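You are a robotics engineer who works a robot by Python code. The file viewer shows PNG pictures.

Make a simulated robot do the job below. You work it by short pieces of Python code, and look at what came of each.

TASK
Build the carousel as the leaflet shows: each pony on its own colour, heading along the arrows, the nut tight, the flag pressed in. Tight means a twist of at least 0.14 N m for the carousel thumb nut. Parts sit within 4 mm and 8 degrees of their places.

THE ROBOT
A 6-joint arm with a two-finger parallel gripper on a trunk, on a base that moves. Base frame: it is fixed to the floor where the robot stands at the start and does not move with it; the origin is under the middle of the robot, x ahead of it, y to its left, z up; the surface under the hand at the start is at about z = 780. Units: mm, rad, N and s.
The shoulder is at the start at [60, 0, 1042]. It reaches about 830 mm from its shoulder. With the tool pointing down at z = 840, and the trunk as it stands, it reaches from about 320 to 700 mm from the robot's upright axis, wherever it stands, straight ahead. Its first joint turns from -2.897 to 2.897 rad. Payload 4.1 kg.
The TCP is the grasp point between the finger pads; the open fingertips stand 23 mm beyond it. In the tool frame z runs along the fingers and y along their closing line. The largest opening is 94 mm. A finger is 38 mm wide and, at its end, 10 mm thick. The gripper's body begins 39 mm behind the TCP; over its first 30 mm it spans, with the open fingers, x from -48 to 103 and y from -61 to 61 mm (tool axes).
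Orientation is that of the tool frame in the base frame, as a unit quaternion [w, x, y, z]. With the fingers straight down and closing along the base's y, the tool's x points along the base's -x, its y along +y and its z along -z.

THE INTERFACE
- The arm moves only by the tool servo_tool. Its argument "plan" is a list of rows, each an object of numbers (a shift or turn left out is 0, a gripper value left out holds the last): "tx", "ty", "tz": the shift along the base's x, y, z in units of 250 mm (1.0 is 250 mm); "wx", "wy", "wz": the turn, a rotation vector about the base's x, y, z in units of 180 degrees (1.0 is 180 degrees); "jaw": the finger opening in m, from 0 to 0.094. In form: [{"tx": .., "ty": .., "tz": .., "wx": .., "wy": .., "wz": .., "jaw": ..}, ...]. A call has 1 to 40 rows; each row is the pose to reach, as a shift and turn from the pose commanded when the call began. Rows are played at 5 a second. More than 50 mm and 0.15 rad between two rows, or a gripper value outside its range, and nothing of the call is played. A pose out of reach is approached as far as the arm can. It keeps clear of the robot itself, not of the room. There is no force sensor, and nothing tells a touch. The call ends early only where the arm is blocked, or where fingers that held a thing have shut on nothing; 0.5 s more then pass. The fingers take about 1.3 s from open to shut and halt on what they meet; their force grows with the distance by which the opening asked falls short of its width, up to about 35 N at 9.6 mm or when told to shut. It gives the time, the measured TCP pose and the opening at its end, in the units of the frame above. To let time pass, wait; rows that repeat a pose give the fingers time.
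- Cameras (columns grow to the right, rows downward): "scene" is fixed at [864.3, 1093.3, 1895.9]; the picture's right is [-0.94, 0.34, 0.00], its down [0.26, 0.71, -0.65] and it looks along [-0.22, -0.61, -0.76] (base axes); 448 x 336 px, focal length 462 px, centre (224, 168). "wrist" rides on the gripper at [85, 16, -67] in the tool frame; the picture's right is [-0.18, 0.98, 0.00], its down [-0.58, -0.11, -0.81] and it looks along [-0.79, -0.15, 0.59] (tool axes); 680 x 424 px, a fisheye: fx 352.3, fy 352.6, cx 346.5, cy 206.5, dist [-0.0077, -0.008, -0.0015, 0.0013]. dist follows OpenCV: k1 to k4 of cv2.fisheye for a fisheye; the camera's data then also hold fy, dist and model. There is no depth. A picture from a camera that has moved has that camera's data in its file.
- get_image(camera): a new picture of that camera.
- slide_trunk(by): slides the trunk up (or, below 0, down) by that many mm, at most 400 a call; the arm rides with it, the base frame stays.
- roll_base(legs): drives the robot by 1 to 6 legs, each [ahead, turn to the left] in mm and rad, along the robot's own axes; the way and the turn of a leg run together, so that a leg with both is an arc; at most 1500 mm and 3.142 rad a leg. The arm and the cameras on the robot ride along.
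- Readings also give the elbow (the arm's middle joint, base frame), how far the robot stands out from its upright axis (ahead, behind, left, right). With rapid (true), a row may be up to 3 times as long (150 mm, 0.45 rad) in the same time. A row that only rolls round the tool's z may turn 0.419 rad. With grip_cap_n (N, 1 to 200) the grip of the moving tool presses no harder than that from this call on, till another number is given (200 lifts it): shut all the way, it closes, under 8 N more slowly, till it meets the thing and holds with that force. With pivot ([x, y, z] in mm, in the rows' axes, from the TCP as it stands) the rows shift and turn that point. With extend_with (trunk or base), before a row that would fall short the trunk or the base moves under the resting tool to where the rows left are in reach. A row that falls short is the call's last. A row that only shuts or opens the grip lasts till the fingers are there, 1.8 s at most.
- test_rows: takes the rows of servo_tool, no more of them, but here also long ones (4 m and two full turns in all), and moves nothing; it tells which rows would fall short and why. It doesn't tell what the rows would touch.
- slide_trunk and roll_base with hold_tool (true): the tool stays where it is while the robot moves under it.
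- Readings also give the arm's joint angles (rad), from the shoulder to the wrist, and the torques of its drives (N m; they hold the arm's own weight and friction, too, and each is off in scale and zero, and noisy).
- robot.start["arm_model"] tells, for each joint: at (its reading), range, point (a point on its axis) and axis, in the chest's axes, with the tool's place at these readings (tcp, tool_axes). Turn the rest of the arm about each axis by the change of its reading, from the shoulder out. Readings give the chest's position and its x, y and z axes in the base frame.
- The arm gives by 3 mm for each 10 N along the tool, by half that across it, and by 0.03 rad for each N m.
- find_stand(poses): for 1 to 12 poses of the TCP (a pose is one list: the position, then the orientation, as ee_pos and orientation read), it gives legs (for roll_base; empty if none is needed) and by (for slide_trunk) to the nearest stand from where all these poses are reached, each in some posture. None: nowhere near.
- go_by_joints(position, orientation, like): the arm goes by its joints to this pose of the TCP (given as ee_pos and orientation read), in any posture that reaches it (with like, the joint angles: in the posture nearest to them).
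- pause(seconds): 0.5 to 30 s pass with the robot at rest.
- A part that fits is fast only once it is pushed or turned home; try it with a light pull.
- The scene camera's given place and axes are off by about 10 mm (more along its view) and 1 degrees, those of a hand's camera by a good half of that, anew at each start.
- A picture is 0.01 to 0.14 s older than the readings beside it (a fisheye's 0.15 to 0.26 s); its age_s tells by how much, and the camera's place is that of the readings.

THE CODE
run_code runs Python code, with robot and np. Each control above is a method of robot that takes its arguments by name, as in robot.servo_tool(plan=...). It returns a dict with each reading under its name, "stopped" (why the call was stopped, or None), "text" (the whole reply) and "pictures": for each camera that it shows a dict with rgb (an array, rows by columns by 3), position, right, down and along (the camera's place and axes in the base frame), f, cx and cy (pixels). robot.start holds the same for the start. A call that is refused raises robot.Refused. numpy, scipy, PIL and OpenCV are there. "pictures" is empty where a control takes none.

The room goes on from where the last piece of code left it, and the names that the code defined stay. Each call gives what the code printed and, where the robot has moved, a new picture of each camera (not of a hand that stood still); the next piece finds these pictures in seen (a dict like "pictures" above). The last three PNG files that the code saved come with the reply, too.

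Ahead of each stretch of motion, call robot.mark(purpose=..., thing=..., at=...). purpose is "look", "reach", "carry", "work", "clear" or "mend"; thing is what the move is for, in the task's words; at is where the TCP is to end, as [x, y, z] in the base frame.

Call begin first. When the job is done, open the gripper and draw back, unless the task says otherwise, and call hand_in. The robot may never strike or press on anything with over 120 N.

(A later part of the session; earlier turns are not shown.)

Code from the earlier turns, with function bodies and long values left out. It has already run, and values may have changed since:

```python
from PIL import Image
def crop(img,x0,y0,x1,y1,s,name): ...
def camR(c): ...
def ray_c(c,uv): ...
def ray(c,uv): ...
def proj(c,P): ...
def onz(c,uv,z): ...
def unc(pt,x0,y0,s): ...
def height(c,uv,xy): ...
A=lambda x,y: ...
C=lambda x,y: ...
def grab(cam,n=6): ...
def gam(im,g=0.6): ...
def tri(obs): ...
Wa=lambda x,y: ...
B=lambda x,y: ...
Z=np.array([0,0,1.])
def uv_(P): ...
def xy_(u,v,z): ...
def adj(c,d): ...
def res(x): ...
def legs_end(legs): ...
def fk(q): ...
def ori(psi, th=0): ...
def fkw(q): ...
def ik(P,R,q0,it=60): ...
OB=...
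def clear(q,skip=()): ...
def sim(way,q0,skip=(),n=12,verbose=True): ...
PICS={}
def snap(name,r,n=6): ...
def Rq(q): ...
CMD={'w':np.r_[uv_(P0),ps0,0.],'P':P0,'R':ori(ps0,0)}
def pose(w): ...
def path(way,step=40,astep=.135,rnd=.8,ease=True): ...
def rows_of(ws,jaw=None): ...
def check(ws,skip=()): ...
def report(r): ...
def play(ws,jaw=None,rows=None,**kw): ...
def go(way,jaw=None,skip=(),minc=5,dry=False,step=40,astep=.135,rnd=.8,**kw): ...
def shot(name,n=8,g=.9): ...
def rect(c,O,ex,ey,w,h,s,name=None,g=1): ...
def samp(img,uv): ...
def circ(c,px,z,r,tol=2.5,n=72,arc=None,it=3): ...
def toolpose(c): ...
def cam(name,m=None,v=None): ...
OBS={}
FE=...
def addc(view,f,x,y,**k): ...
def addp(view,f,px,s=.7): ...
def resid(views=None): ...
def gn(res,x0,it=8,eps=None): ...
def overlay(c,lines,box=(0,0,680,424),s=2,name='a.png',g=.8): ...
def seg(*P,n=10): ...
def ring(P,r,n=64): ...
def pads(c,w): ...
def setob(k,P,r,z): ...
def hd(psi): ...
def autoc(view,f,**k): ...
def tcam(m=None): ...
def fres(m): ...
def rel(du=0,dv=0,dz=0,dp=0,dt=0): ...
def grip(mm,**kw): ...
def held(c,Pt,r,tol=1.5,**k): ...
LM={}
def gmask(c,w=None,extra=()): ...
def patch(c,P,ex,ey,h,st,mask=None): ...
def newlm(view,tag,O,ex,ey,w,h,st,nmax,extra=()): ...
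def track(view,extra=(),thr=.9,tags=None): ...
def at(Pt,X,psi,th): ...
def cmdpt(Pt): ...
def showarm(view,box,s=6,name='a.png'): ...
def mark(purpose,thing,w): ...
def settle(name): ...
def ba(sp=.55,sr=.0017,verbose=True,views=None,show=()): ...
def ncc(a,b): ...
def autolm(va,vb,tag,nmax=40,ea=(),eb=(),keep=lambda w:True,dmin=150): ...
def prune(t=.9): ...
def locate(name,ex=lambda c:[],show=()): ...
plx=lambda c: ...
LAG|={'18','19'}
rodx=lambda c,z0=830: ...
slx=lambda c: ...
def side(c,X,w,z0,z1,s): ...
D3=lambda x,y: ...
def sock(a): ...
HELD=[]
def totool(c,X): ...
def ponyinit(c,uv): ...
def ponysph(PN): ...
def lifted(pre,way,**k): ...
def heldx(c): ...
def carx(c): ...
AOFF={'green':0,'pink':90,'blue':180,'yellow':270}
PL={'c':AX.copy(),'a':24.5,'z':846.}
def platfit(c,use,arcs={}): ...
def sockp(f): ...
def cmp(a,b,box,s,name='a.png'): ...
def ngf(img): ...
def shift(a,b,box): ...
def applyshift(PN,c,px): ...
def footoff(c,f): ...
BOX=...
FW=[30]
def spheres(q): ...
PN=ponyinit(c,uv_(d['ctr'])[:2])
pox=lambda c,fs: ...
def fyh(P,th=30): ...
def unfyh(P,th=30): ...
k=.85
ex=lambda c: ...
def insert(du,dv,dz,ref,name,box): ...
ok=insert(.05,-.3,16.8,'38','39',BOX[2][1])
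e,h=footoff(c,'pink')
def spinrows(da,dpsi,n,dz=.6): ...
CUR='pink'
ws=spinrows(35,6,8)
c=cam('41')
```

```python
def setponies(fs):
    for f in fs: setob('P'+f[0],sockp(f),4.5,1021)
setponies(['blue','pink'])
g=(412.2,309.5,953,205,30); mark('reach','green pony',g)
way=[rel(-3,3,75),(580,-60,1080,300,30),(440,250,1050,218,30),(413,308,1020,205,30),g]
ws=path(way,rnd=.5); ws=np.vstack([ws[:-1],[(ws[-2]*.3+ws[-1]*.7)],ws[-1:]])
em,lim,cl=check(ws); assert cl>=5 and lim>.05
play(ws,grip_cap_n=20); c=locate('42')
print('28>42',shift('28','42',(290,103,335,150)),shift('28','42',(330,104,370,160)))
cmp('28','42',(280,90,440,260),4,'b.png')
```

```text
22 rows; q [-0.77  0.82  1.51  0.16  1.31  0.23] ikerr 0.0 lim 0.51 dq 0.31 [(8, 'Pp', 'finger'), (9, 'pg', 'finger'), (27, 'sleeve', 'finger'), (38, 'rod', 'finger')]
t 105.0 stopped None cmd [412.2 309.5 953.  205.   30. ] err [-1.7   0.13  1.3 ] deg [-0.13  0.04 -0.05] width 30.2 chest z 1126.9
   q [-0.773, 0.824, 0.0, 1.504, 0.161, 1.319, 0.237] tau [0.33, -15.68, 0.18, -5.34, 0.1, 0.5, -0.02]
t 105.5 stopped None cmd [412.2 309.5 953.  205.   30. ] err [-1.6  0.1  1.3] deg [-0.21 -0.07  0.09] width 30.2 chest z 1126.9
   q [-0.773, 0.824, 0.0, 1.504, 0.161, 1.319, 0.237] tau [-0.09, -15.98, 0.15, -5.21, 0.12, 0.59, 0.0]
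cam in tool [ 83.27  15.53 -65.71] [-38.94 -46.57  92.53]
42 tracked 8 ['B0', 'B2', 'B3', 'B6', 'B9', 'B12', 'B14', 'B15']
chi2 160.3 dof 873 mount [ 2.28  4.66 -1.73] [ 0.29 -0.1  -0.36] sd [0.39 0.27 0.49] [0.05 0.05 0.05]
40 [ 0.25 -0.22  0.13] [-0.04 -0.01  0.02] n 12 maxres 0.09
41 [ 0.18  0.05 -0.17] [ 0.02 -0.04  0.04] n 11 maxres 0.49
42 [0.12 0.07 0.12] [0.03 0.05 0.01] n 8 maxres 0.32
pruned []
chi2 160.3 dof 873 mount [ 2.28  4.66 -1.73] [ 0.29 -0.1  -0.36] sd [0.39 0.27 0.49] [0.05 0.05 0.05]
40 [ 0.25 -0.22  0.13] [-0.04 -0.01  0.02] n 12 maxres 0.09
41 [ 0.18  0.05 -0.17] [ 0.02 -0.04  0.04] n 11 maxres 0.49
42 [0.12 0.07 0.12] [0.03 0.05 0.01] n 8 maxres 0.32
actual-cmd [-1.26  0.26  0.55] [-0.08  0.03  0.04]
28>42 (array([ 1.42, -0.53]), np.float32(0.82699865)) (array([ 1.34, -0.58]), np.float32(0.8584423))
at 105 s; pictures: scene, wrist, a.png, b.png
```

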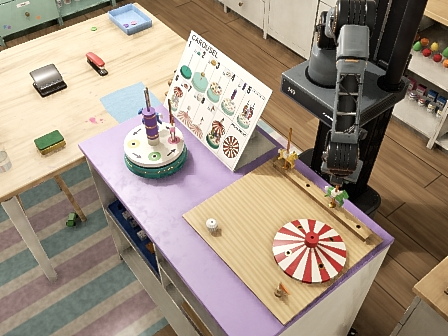

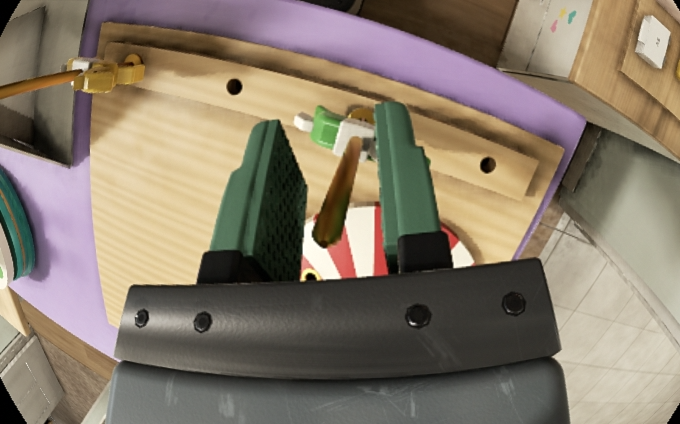

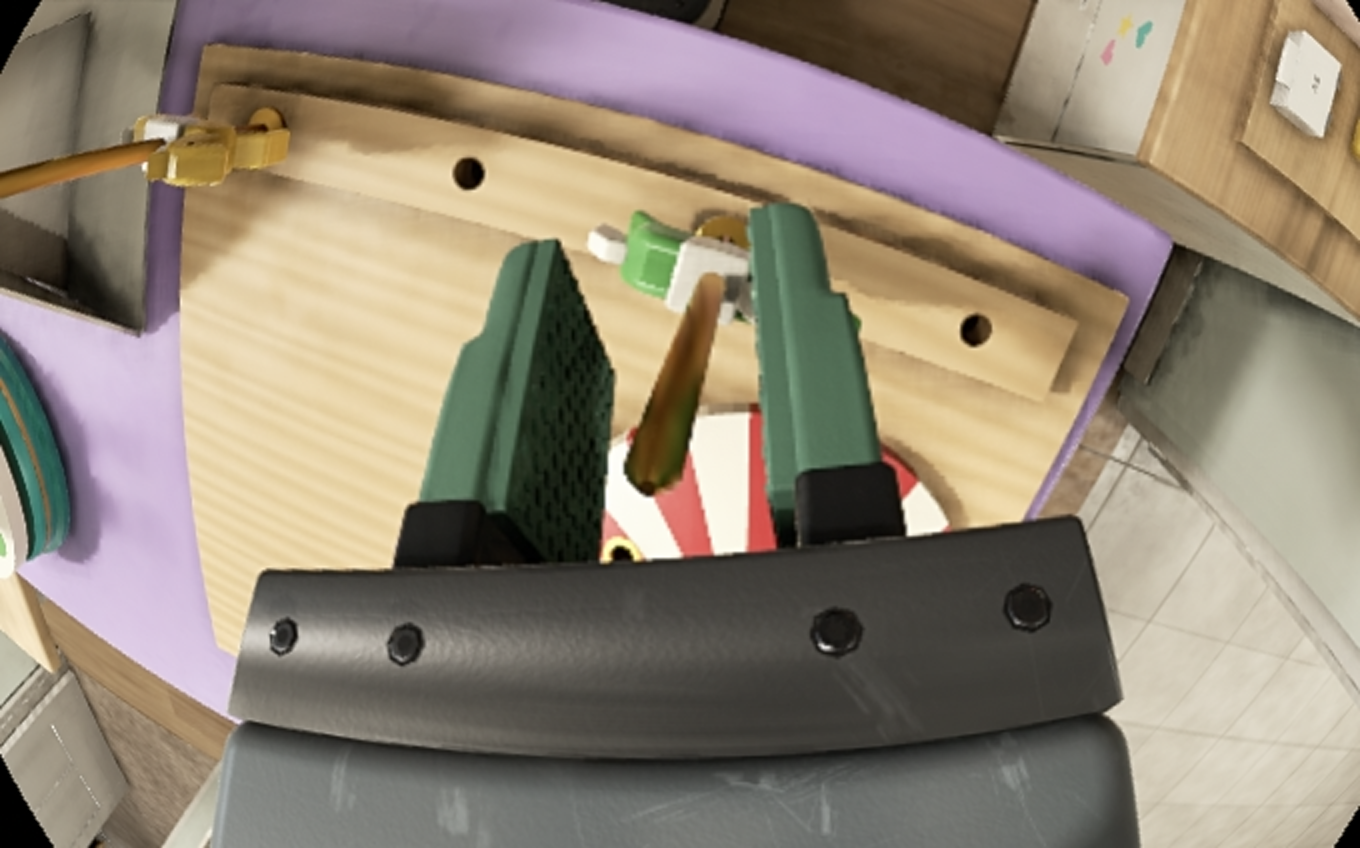

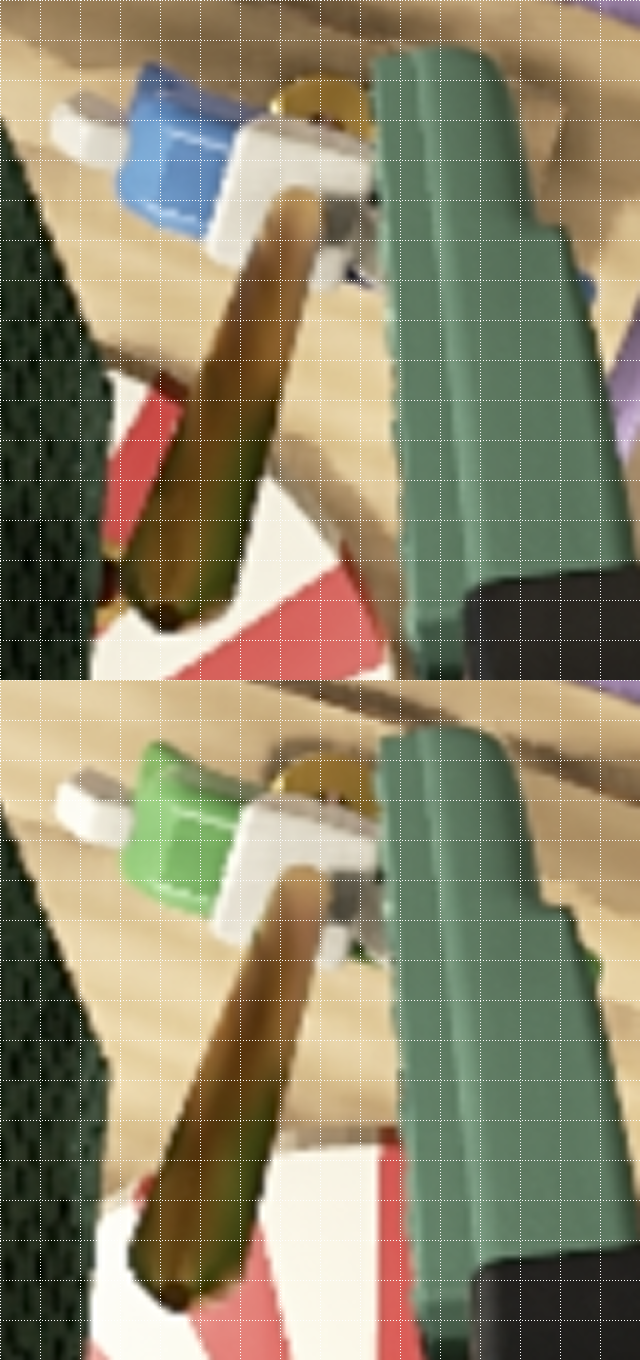

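```python
FE['rkb']=(805.5,6.5); FE['rkp']=(805.5,6.5)
d1=addc('42','rkp',469,173,tol=1.5); d2=addc('42','rkb',976,330,tol=1.5); addc('35','rkb',1169,405,tol=1.5)
print(uv_(d1['ctr']),uv_(d2['ctr'])); Xm=(d1['ctr']+d2['ctr'])/2; print('mid of holes',fyh(totool(c,Xm)))
PNP=dict(PN); PN=ponyinit(c,uv_(Xm)[:2]); PN['foot']=totool(c,Xm)
grip(0); shot('43'); FW[0]=8
HELD[:]=ponysph(PN); OB.pop('pg'); CUR='green'
tgt=at(unfyh([-1.3,-.6,-148]),sockp('green')+20*Z,205+PL['a'],30)+[.8,.2,0,0,0]; print(tgt)
mark('carry','green pony',[*tgt[:2],994])
ws=lifted([rel(0,0,4),rel(0,0,12),rel(0,0,24)],[rel(3,0,45),(490,260,1040,210,30),(680,-20,1045,255,30),tgt+[-2,10,22,-1,0],tgt+[0,0,7,0,0]],rnd=.5); ws=np.vstack([ws,[tgt+[0,0,2.5,0,0],tgt]])
em,lim,cl=check(ws); assert cl>=1 and lim>.05
play(ws)
ex=lambda c:heldx(c)+carx(c)+pox(c,['blue','pink'])
c=locate('44',ex)
for n,b in BOX: print(n,shift('31','44',b),shift('38','44',b))
cmp('31','44',(305,100,440,190),8,'b.png')
```

```text
42 rkp [-0.45  0.12] r 6.39 frac 1.00
42 rkb [-0.26 -0.03] r 6.38 frac 1.00
35 rkb [-0.36  0.56] r 6.48 frac 1.00
[411.17 209.92 805.5 ] [411.8  410.17 805.5 ]
mid of holes [  -0.77    0.18 -148.05]
t 107.3 stopped None cmd [412.2 309.5 953.  205.   30. ] err [-1.51 -0.25  1.8 ] deg [-0.21 -0.07  0.09] width 6.9 chest z 1126.9
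   q [-0.773, 0.824, 0.0, 1.506, 0.161, 1.319, 0.237] tau [-0.04, -15.39, 0.39, -5.71, 0.09, 0.6, 0.07]
cam in tool [ 83.27  15.53 -65.71] [-38.95 -46.59  92.52]
[ 728.63 -168.44 1014.11  263.07   30.  ]
23 rows; q [ 0.09  1.14  0.71 -0.54  1.34 -1.42] ikerr 0.0 lim 0.42 dq 0.13 [(4, 'plat', 'held'), (6, 'table', 'held'), (28, 'sleeve', 'finger'), (31, 'base', 'held')]
t 112.3 stopped None cmd [ 728.63 -168.44 1014.11  263.07   30.  ] err [-0.09 -0.65  0.29] deg [-0.17  0.08  0.11] width 6.9 chest z 1126.9
   q [0.091, 1.141, 0.0, 0.705, -0.543, 1.339, -1.422] tau [-0.27, -20.4, 0.04, -7.01, -0.78, 0.06, 0.0]
t 112.8 stopped None cmd [ 728.63 -168.44 1014.11  263.07   30.  ] err [-0.02 -0.46  0.59] deg [-0.17  0.08  0.11] width 6.9 chest z 1126.9
   q [0.091, 1.141, 0.0, 0.705, -0.543, 1.339, -1.422] tau [-0.08, -20.05, 0.04, -7.12, -0.67, 0.16, 0.0]
cam in tool [ 84.03  15.84 -66.91] [-38.85 -46.67  92.39]
44 tracked 26 ['L6', 'M2', 'M3', 'M5', 'M6', 'M7', 'F0', 'F1', 'F2', 'F4', 'F5', 'F6', 'F7', 'G2', 'G4', 'A2', 'A4', 'A8', 'A9', 'A14', 'A15', 'A17', 'A19', 'A21', 'A24', 'B15']
chi2 34751223.9 dof 924 mount [ 2.21  4.68 -1.69] [ 0.3  -0.11 -0.34] sd [0.37 0.25 0.47] [0.04 0.04 0.04]
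41 [ 0.2   0.03 -0.18] [ 0.02 -0.04  0.04] n 11 maxres 0.49
42 [0.18 0.02 0.15] [0.03 0.06 0.  ] n 9 maxres 0.31
44 [ 0.13  0.33 -0.17] [0.06 0.03 0.04] n 26 maxres 565.55
pruned [('7', 'F2'), ('44', 'F2'), ('44', 'F5')]
chi2 181.0 dof 922 mount [ 2.2   4.68 -1.71] [ 0.31 -0.11 -0.34] sd [0.37 0.25 0.47] [0.04 0.04 0.04]
41 [ 0.19  0.02 -0.19] [ 0.02 -0.04  0.04] n 11 maxres 0.50
42 [0.18 0.02 0.15] [0.03 0.06 0.  ] n 9 maxres 0.31
44 [ 0.21  0.34 -0.09] [0.05 0.03 0.05] n 24 maxres 0.76
actual-cmd [0.1  0.13 0.34] [-0.14  0.14  0.17]
rear leg (array([-0.08, -1.29]), np.float32(0.9368768)) (array([ 0.75, -0.37]), np.float32(0.73001546))
front leg (array([-0.21, -1.45]), np.float32(0.55839765)) (array([ 0.25, -0.36]), np.float32(0.7918921))
head (array([ 0.01, -2.42]), np.float32(0.6399511)) (array([-0.34, -0.77]), np.float32(0.66618633))
saddle (array([-0.44, -2.82]), np.float32(0.5955235)) (array([ 0.1 , -0.64]), np.float32(0.75474894))
at 113 s; pictures: scene, wrist, a.png, b.png
```

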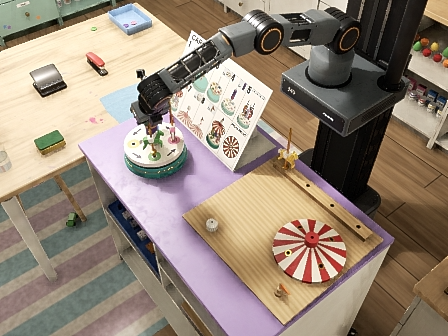

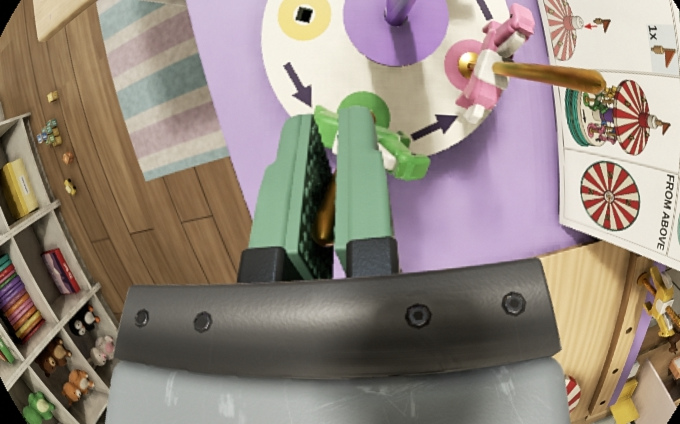

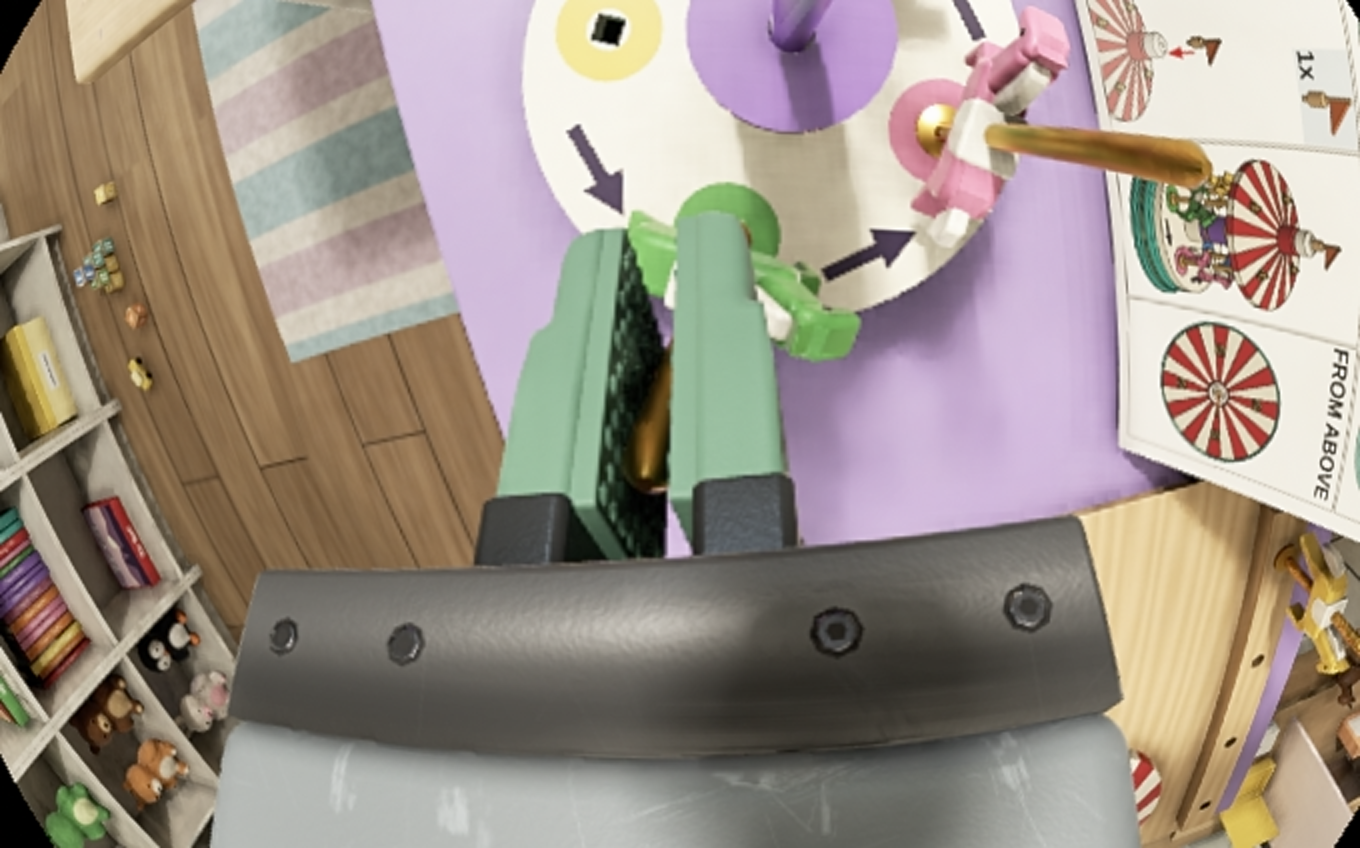

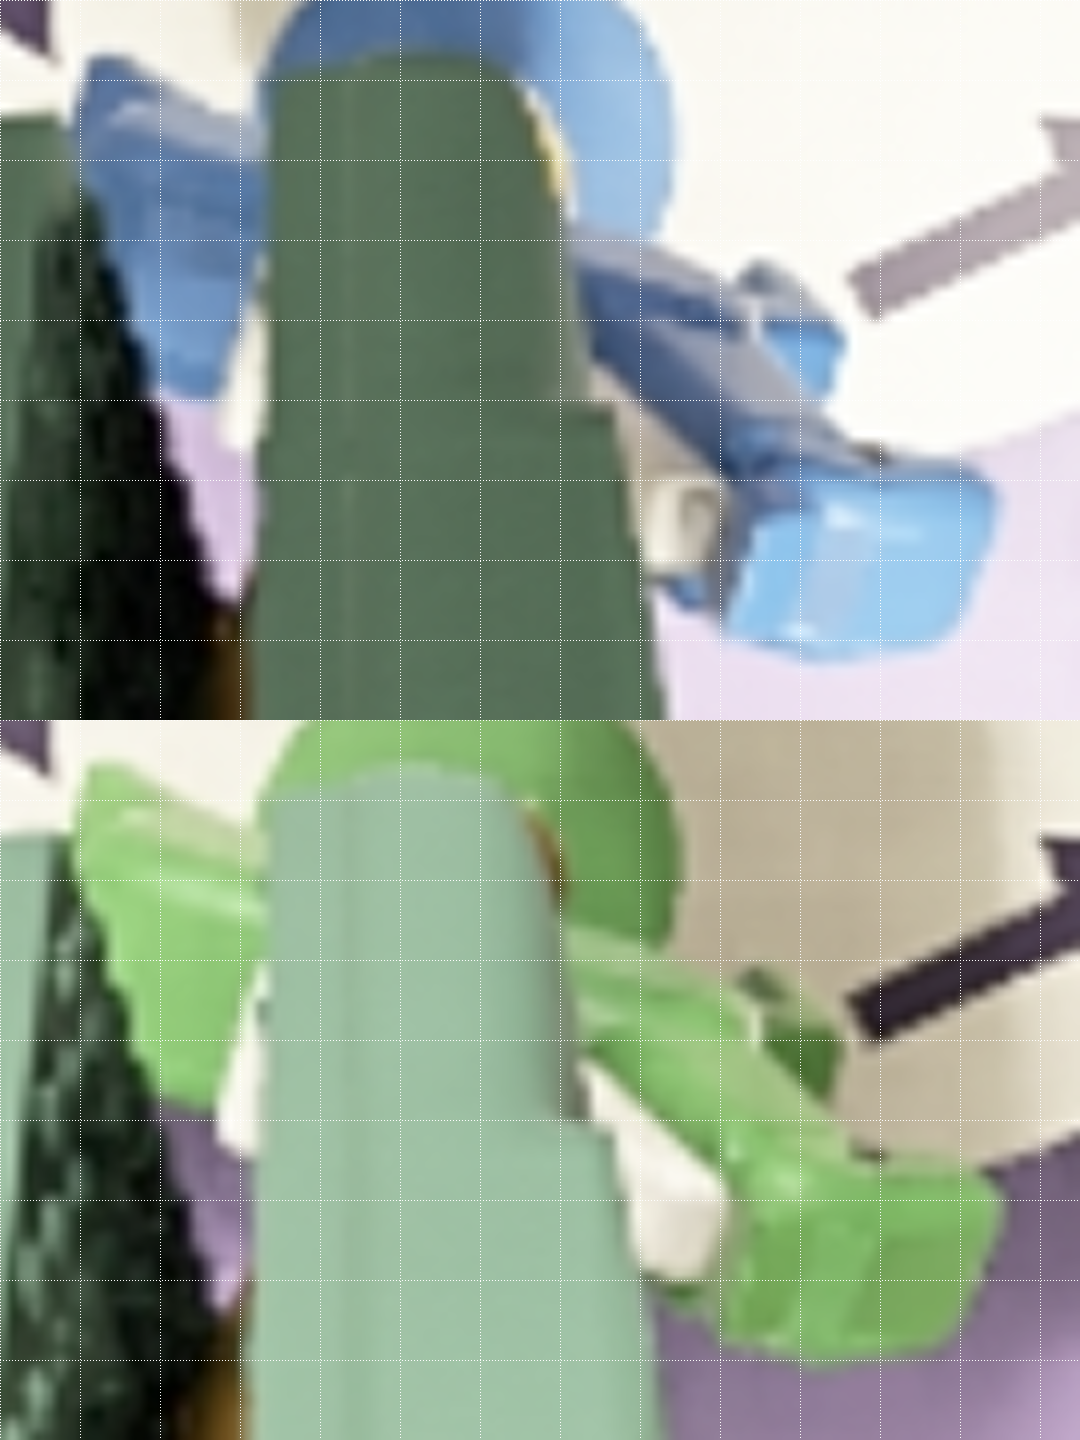

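```python
for n_ in ('F2','F5'): LM.pop(n_,None); [OBS.pop(k) for k in list(OBS) if k[1]==n_]
cnt={}
for v,f in OBS: cnt[f]=cnt.get(f,0)+1
for n_ in [n_ for n_ in LM if cnt.get(n_,0)<2]: LM.pop(n_)
PN['foot']=unfyh([-.7,-.5,-148])
def arcs(cur,nb): a=PL['a']+AOFF[cur]; return {cur:(a-245,a-112),nb:(a-165,a-20)}
platfit(c,['yellow','green','pink'],arcs('green','pink')); e,h=footoff(c,'green')
```

```text
yellow [ 749.85 -258.59  846.11] r 20.77 frac 0.67
   green [ 728.62 -167.77  846.11] r 20.78 frac 1.00
   pink [ 637.75 -188.96  846.11] r 20.78 frac 1.00
platform [ 693.79 -223.8    58.14  846.08   20.79] sd [0.05 0.05 0.05 0.27 0.04] rms 0.11580660372906655
to go [ -0.32   0.29 -20.37] turn -0.06
at 113 s; pictures: none, as the robot has not moved
```

```python
def insert(du,dv,dz,ref,name,box,dp=0):
    z1=dz-8.5; r=play([rel(du,dv,-z,dp) for z in np.linspace(0,z1,int(np.ceil(z1/2.5))+1)[1:]]); shot(name); LAG.add(name); s,q_=shift(ref,name,box); print('shift',s,q_)
    t0=PICS[ref]['r']['joint torques']; dt=r['joint torques'][1]-t0[1]; print('dtau',dt)
    if np.linalg.norm(s)<.6 and dt<1.3:
        play([rel(0,0,-8.5*t) for t in (.35,.7,1)]); return True
    return False
ok=insert(-.25,.25,20.2,'44','45',BOX[2][1]); print(ok)
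c=locate('46',ex); platfit(c,['yellow','green','pink'],arcs('green','pink')); e,h=footoff(c,'green'); print(shift('44','46',BOX[2][1]))
```

```text
t 114.1 stopped None cmd [ 728.38 -168.19 1002.41  263.07   30.  ] err [-1.54  0.87  0.79] deg [-0.12 -0.02  0.14] width 6.9 chest z 1126.9
   q [0.089, 1.145, 0.0, 0.731, -0.546, 1.312, -1.405] tau [0.29, -19.54, -0.07, -7.34, -0.71, 0.22, -0.04]
cam in tool [ 85.88  15.1  -65.8 ] [-38.88 -46.76  92.28]
shift [-0.1   0.01] 0.8829332
dtau 0.5100000000000016
t 115.0 stopped None cmd [ 728.38 -168.19  993.91  263.07   30.  ] err [-1.48  1.06  0.29] deg [ 0.06 -0.04  0.21] width 6.9 chest z 1126.9
   q [0.091, 1.157, 0.0, 0.735, -0.546, 1.299, -1.398] tau [0.2, -19.42, 0.04, -7.69, -0.82, 0.28, -0.02]
True
t 115.5 stopped None cmd [ 728.38 -168.19  993.91  263.07   30.  ] err [-1.38  1.03  0.39] deg [ 0.06 -0.04  0.21] width 6.9 chest z 1126.9
   q [0.091, 1.157, 0.0, 0.733, -0.546, 1.3, -1.4] tau [0.55, -20.08, 0.29, -7.39, -0.83, 0.28, 0.0]
cam in tool [ 85.47  16.2  -65.61] [-38.77 -46.6   92.35]
46 tracked 20 ['M5', 'M6', 'M7', 'F0', 'F1', 'F4', 'F6', 'F7', 'G2', 'G4', 'A2', 'A4', 'A8', 'A9', 'A14', 'A15', 'A17', 'A19', 'A24', 'B15']
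chi2 188.3 dof 962 mount [ 2.15  4.68 -1.71] [ 0.31 -0.11 -0.34] sd [0.36 0.25 0.46] [0.04 0.04 0.04]
42 [0.18 0.02 0.14] [0.03 0.06 0.  ] n 9 maxres 0.31
44 [ 0.16  0.33 -0.12] [0.05 0.03 0.06] n 24 maxres 0.76
46 [0.26 0.15 0.06] [-0.03  0.   -0.08] n 20 maxres 0.42
pruned []
chi2 188.3 dof 962 mount [ 2.15  4.68 -1.71] [ 0.31 -0.11 -0.34] sd [0.36 0.25 0.46] [0.04 0.04 0.04]
42 [0.18 0.02 0.14] [0.03 0.06 0.  ] n 9 maxres 0.31
44 [ 0.16  0.33 -0.12] [0.05 0.03 0.06] n 24 maxres 0.76
46 [0.26 0.15 0.06] [-0.03  0.   -0.08] n 20 maxres 0.42
actual-cmd [-1.51  0.46  0.08] [-0.02  0.03  0.17]
   yellow [ 749.22 -257.91  846.08] r 20.77 frac 0.62
   green [ 727.62 -167.16  846.08] r 20.88 frac 1.00
   pink [ 637.   -188.91  846.08] r 20.75 frac 1.00
platform [ 693.07 -223.42   58.42  845.69   20.82] sd [0.05 0.05 0.05 0.26 0.04] rms 0.11334978454960543
to go [ 0.27 -0.05 -0.3 ] turn 0.22
(array([-0.23,  0.02]), np.float32(0.8388055))
at 116 s; pictures: scene, wrist, a.png
```

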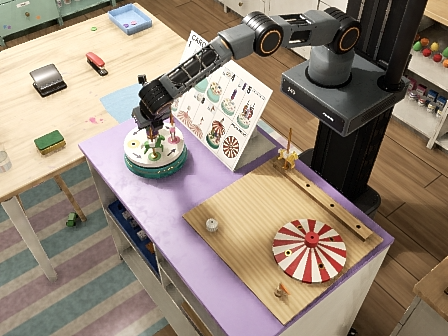

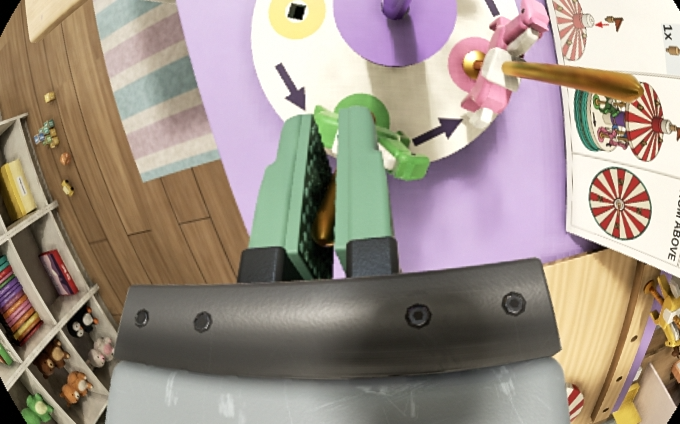

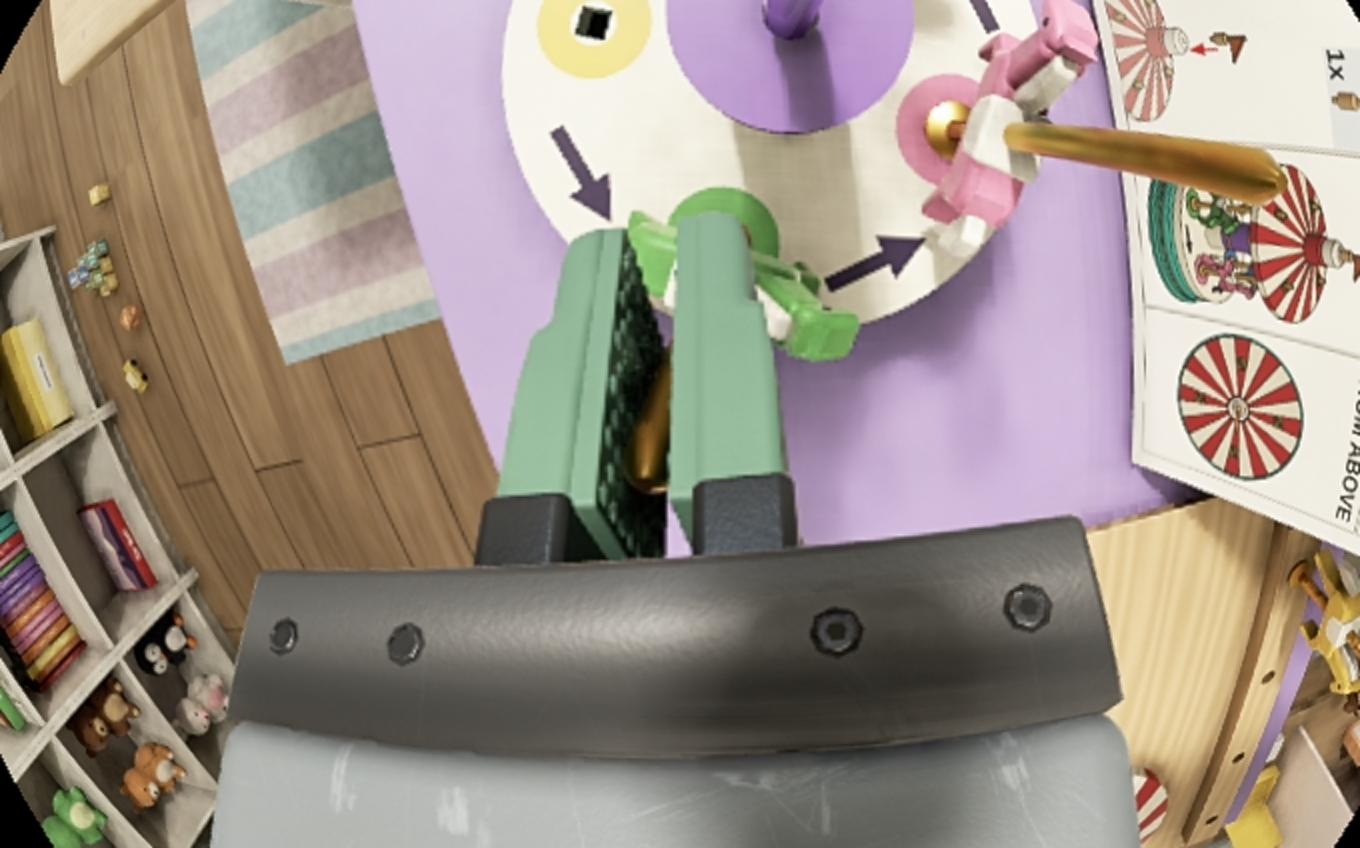

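```python
PL['c']=np.array([693.5,-223.4]); OB.pop('Pb'); OB.pop('Pp')
ws=spinrows(88,65,15,dz=.2); HELD[:]=[]; em,lim,cl=check(ws); assert cl>5 and lim>.05
mark('work','platform',ws[-1]); play(ws,grip_cap_n=5); PL['a']+=87
mark('clear','green pony',ws[-1]); grip(30); FW[0]=30
shot('47'); c=cam('47'); track('47',carx(c)+pox(c,['blue','pink','green']),thr=.92); ba(); c=cam('47'); platfit(c,['yellow','green'],{'green':(-100,5)})
overlay(c,[l for f in ('pink','green') for l in [(seg(sockp(f),sockp(f)+174.5*Z),(255,0,0)),(ring(sockp(f)+2.5*Z,10.75),(0,255,0))]],(220,0,620,260),3,'b.png');
```

```text
15 rows; q [ 0.26  0.61  1.75 -0.47  0.31 -2.45] ikerr 0.0 lim 0.55 dq 0.13 [(16, 'sleeve', 'finger'), (25, 'rod', 'cam'), (100, 'hub', 'finger'), (116, 'leaf', 'upper')]
t 119.0 stopped None cmd [ 639.74 -188.08  994.11  328.07   30.  ] err [-0.41  2.52 -0.11] deg [ 0.41 -0.14  0.19] width 6.9 chest z 1126.9
   q [0.26, 0.613, 0.0, 1.749, -0.449, 0.302, -2.47] tau [1.17, -14.66, 0.39, -6.13, -0.46, -0.19, -0.07]
t 119.9 stopped None cmd [ 639.74 -188.08  994.11  328.07   30.  ] err [ 0.39  1.18 -0.61] deg [ 0.03  0.14 -0.3 ] width 30.5 chest z 1126.9
   q [0.258, 0.616, 0.0, 1.742, -0.473, 0.314, -2.442] tau [-0.25, -14.88, 0.02, -6.42, -0.22, -0.34, 0.02]
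cam in tool [ 85.59  17.06 -66.61] [-38.98 -46.87  92.25]
47 tracked 8 ['L0', 'L5', 'L7', 'L11', 'T2', 'A0', 'A10', 'A20']
chi2 191.4 dof 978 mount [ 2.16  4.69 -1.72] [ 0.31 -0.11 -0.34] sd [0.35 0.25 0.46] [0.04 0.04 0.04]
44 [ 0.18  0.34 -0.14] [0.05 0.02 0.06] n 24 maxres 0.76
46 [0.28 0.15 0.04] [-0.03  0.   -0.08] n 20 maxres 0.42
47 [-0.35 -0.24  0.36] [-0.03  0.01  0.04] n 8 maxres 0.27
   yellow [ 732.72 -169.91  845.69] r 20.87 frac 0.65
   green [ 640.3  -184.6   845.69] r 21.00 frac 0.92
platform [ 693.88 -223.49  144.09  846.15   20.85] sd [0.13 0.1  0.11 0.32 0.07] rms 0.11279391670393651
at 120 s; pictures: scene, wrist, a.png, b.png
```

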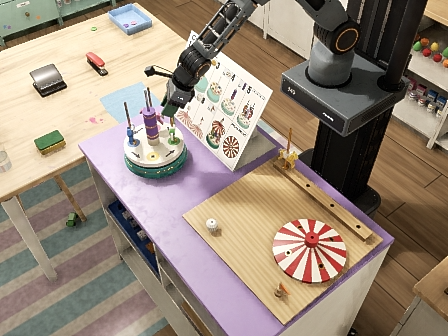

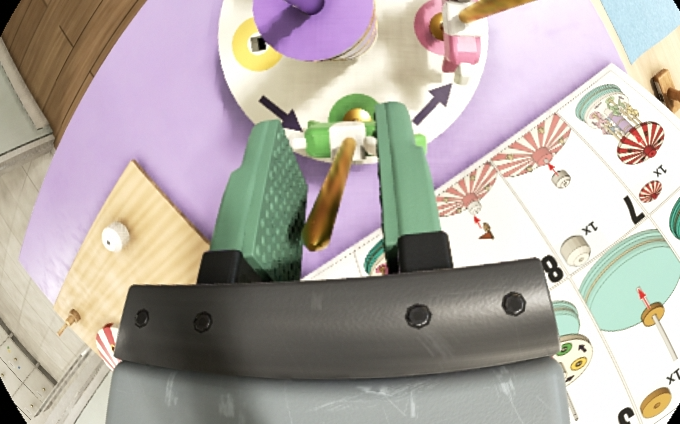

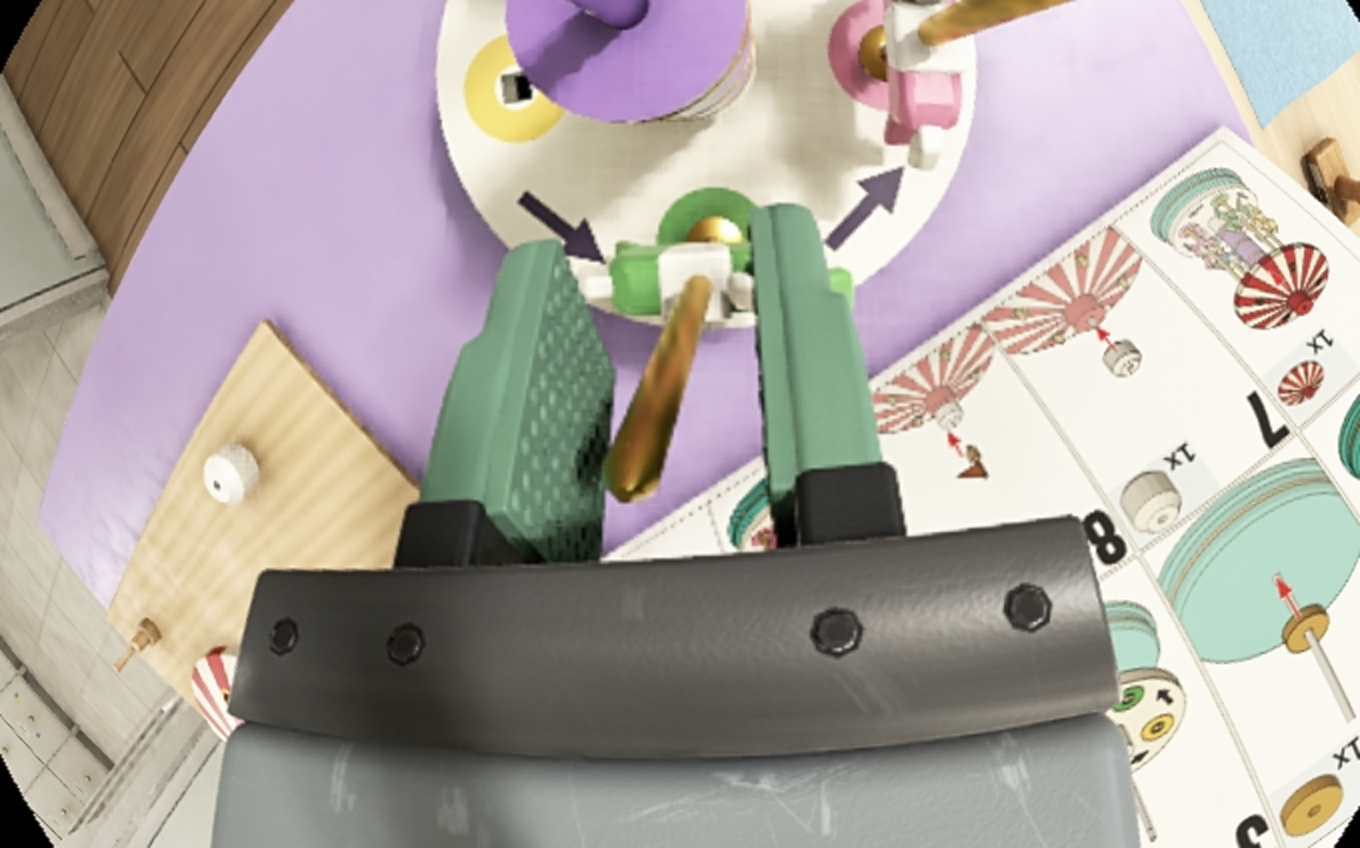

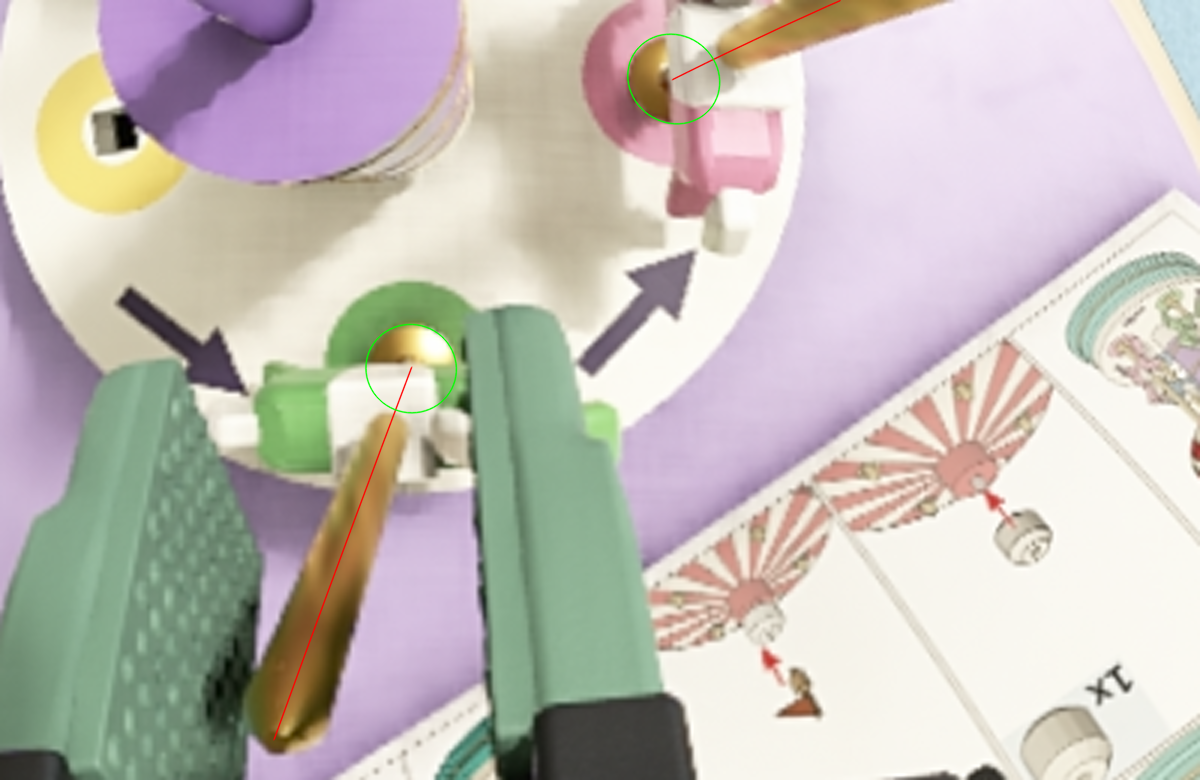

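```python
def ponytop(view,a,ctr,z=909):
    c=cam(view); X=xy_(*(np.array(ctr)+66*hd(a)),z); h=xy_(*hd(a+90),0); n=xy_(*hd(a),0)
    im=gam(rect(c,X-50*h-20*n,h,n,100,40,10),1).astype(np.uint8); im[::50,::4]=(255,0,0); return im
Image.fromarray(np.vstack([ponytop('47',144.09,(693.88,-223.49)),ponytop('46',148.42,(693.07,-223.42)),ponytop('40',204.8,(693.3,-223.4))])).save('c.png')
setponies(['blue','pink','green'])
g=(411.8,109.5,953,205,30); mark('reach','yellow pony',g)
way=[rel(-3,3,75),(580,-80,1085,300,30),(450,100,1055,218,30),(413,109,1020,205,30),g]
ws=path(way,rnd=.5); ws=np.vstack([ws[:-1],[(ws[-2]*.3+ws[-1]*.7)],ws[-1:]])
em,lim,cl=check(ws); assert cl>=5 and lim>.05
play(ws,grip_cap_n=20); c=locate('48')
print('42>48',shift('42','48',(290,103,335,150)),shift('42','48',(330,104,370,160)))
```

```text
22 rows; q [-0.41  0.57  2.   -0.03  1.1  -0.03] ikerr 0.0 lim 0.45 dq 0.30 [(8, 'Pg', 'finger'), (10, 'py', 'finger'), (28, 'sleeve', 'finger'), (38, 'rod', 'finger')]
t 124.7 stopped None cmd [411.8 109.5 953.  205.   30. ] err [-0.67  0.89 -0.3 ] deg [-0.01 -0.31 -0.09] width 30.5 chest z 1126.9
   q [-0.414, 0.569, 0.0, 2.0, -0.026, 1.093, -0.023] tau [0.37, -12.29, 0.0, -4.3, -0.06, 0.62, -0.01]
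t 125.2 stopped None cmd [411.8 109.5 953.  205.   30. ] err [-0.54  0.95  0.  ] deg [-0.01 -0.31 -0.09] width 30.5 chest z 1126.9
   q [-0.414, 0.569, 0.0, 2.0, -0.026, 1.093, -0.023] tau [0.17, -12.58, 0.13, -4.18, -0.06, 0.63, 0.05]
cam in tool [ 85.2   15.68 -68.05] [-38.75 -46.72  92.29]
48 tracked 0 []
chi2 191.4 dof 978 mount [ 2.16  4.69 -1.72] [ 0.31 -0.11 -0.34] sd [0.35 0.25 0.46] [0.04 0.04 0.04]
44 [ 0.18  0.34 -0.14] [0.05 0.02 0.06] n 24 maxres 0.76
46 [0.28 0.15 0.04] [-0.03  0.   -0.08] n 20 maxres 0.42
47 [-0.35 -0.24  0.36] [-0.03  0.01  0.04] n 8 maxres 0.27
pruned []
chi2 191.4 dof 978 mount [ 2.16  4.69 -1.72] [ 0.31 -0.11 -0.34] sd [0.35 0.25 0.46] [0.04 0.04 0.04]
44 [ 0.18  0.34 -0.14] [0.05 0.02 0.06] n 24 maxres 0.76
46 [0.28 0.15 0.04] [-0.03  0.   -0.08] n 20 maxres 0.42
47 [-0.35 -0.24  0.36] [-0.03  0.01  0.04] n 8 maxres 0.27
actual-cmd [-0.55  0.97  0.63] [-0.02 -0.27 -0.03]
42>48 (array([-0.57, -0.89]), np.float32(0.6230659)) (array([-0.5 , -0.95]), np.float32(0.7826877))
at 125 s; pictures: scene, wrist, c.png, a.png
```

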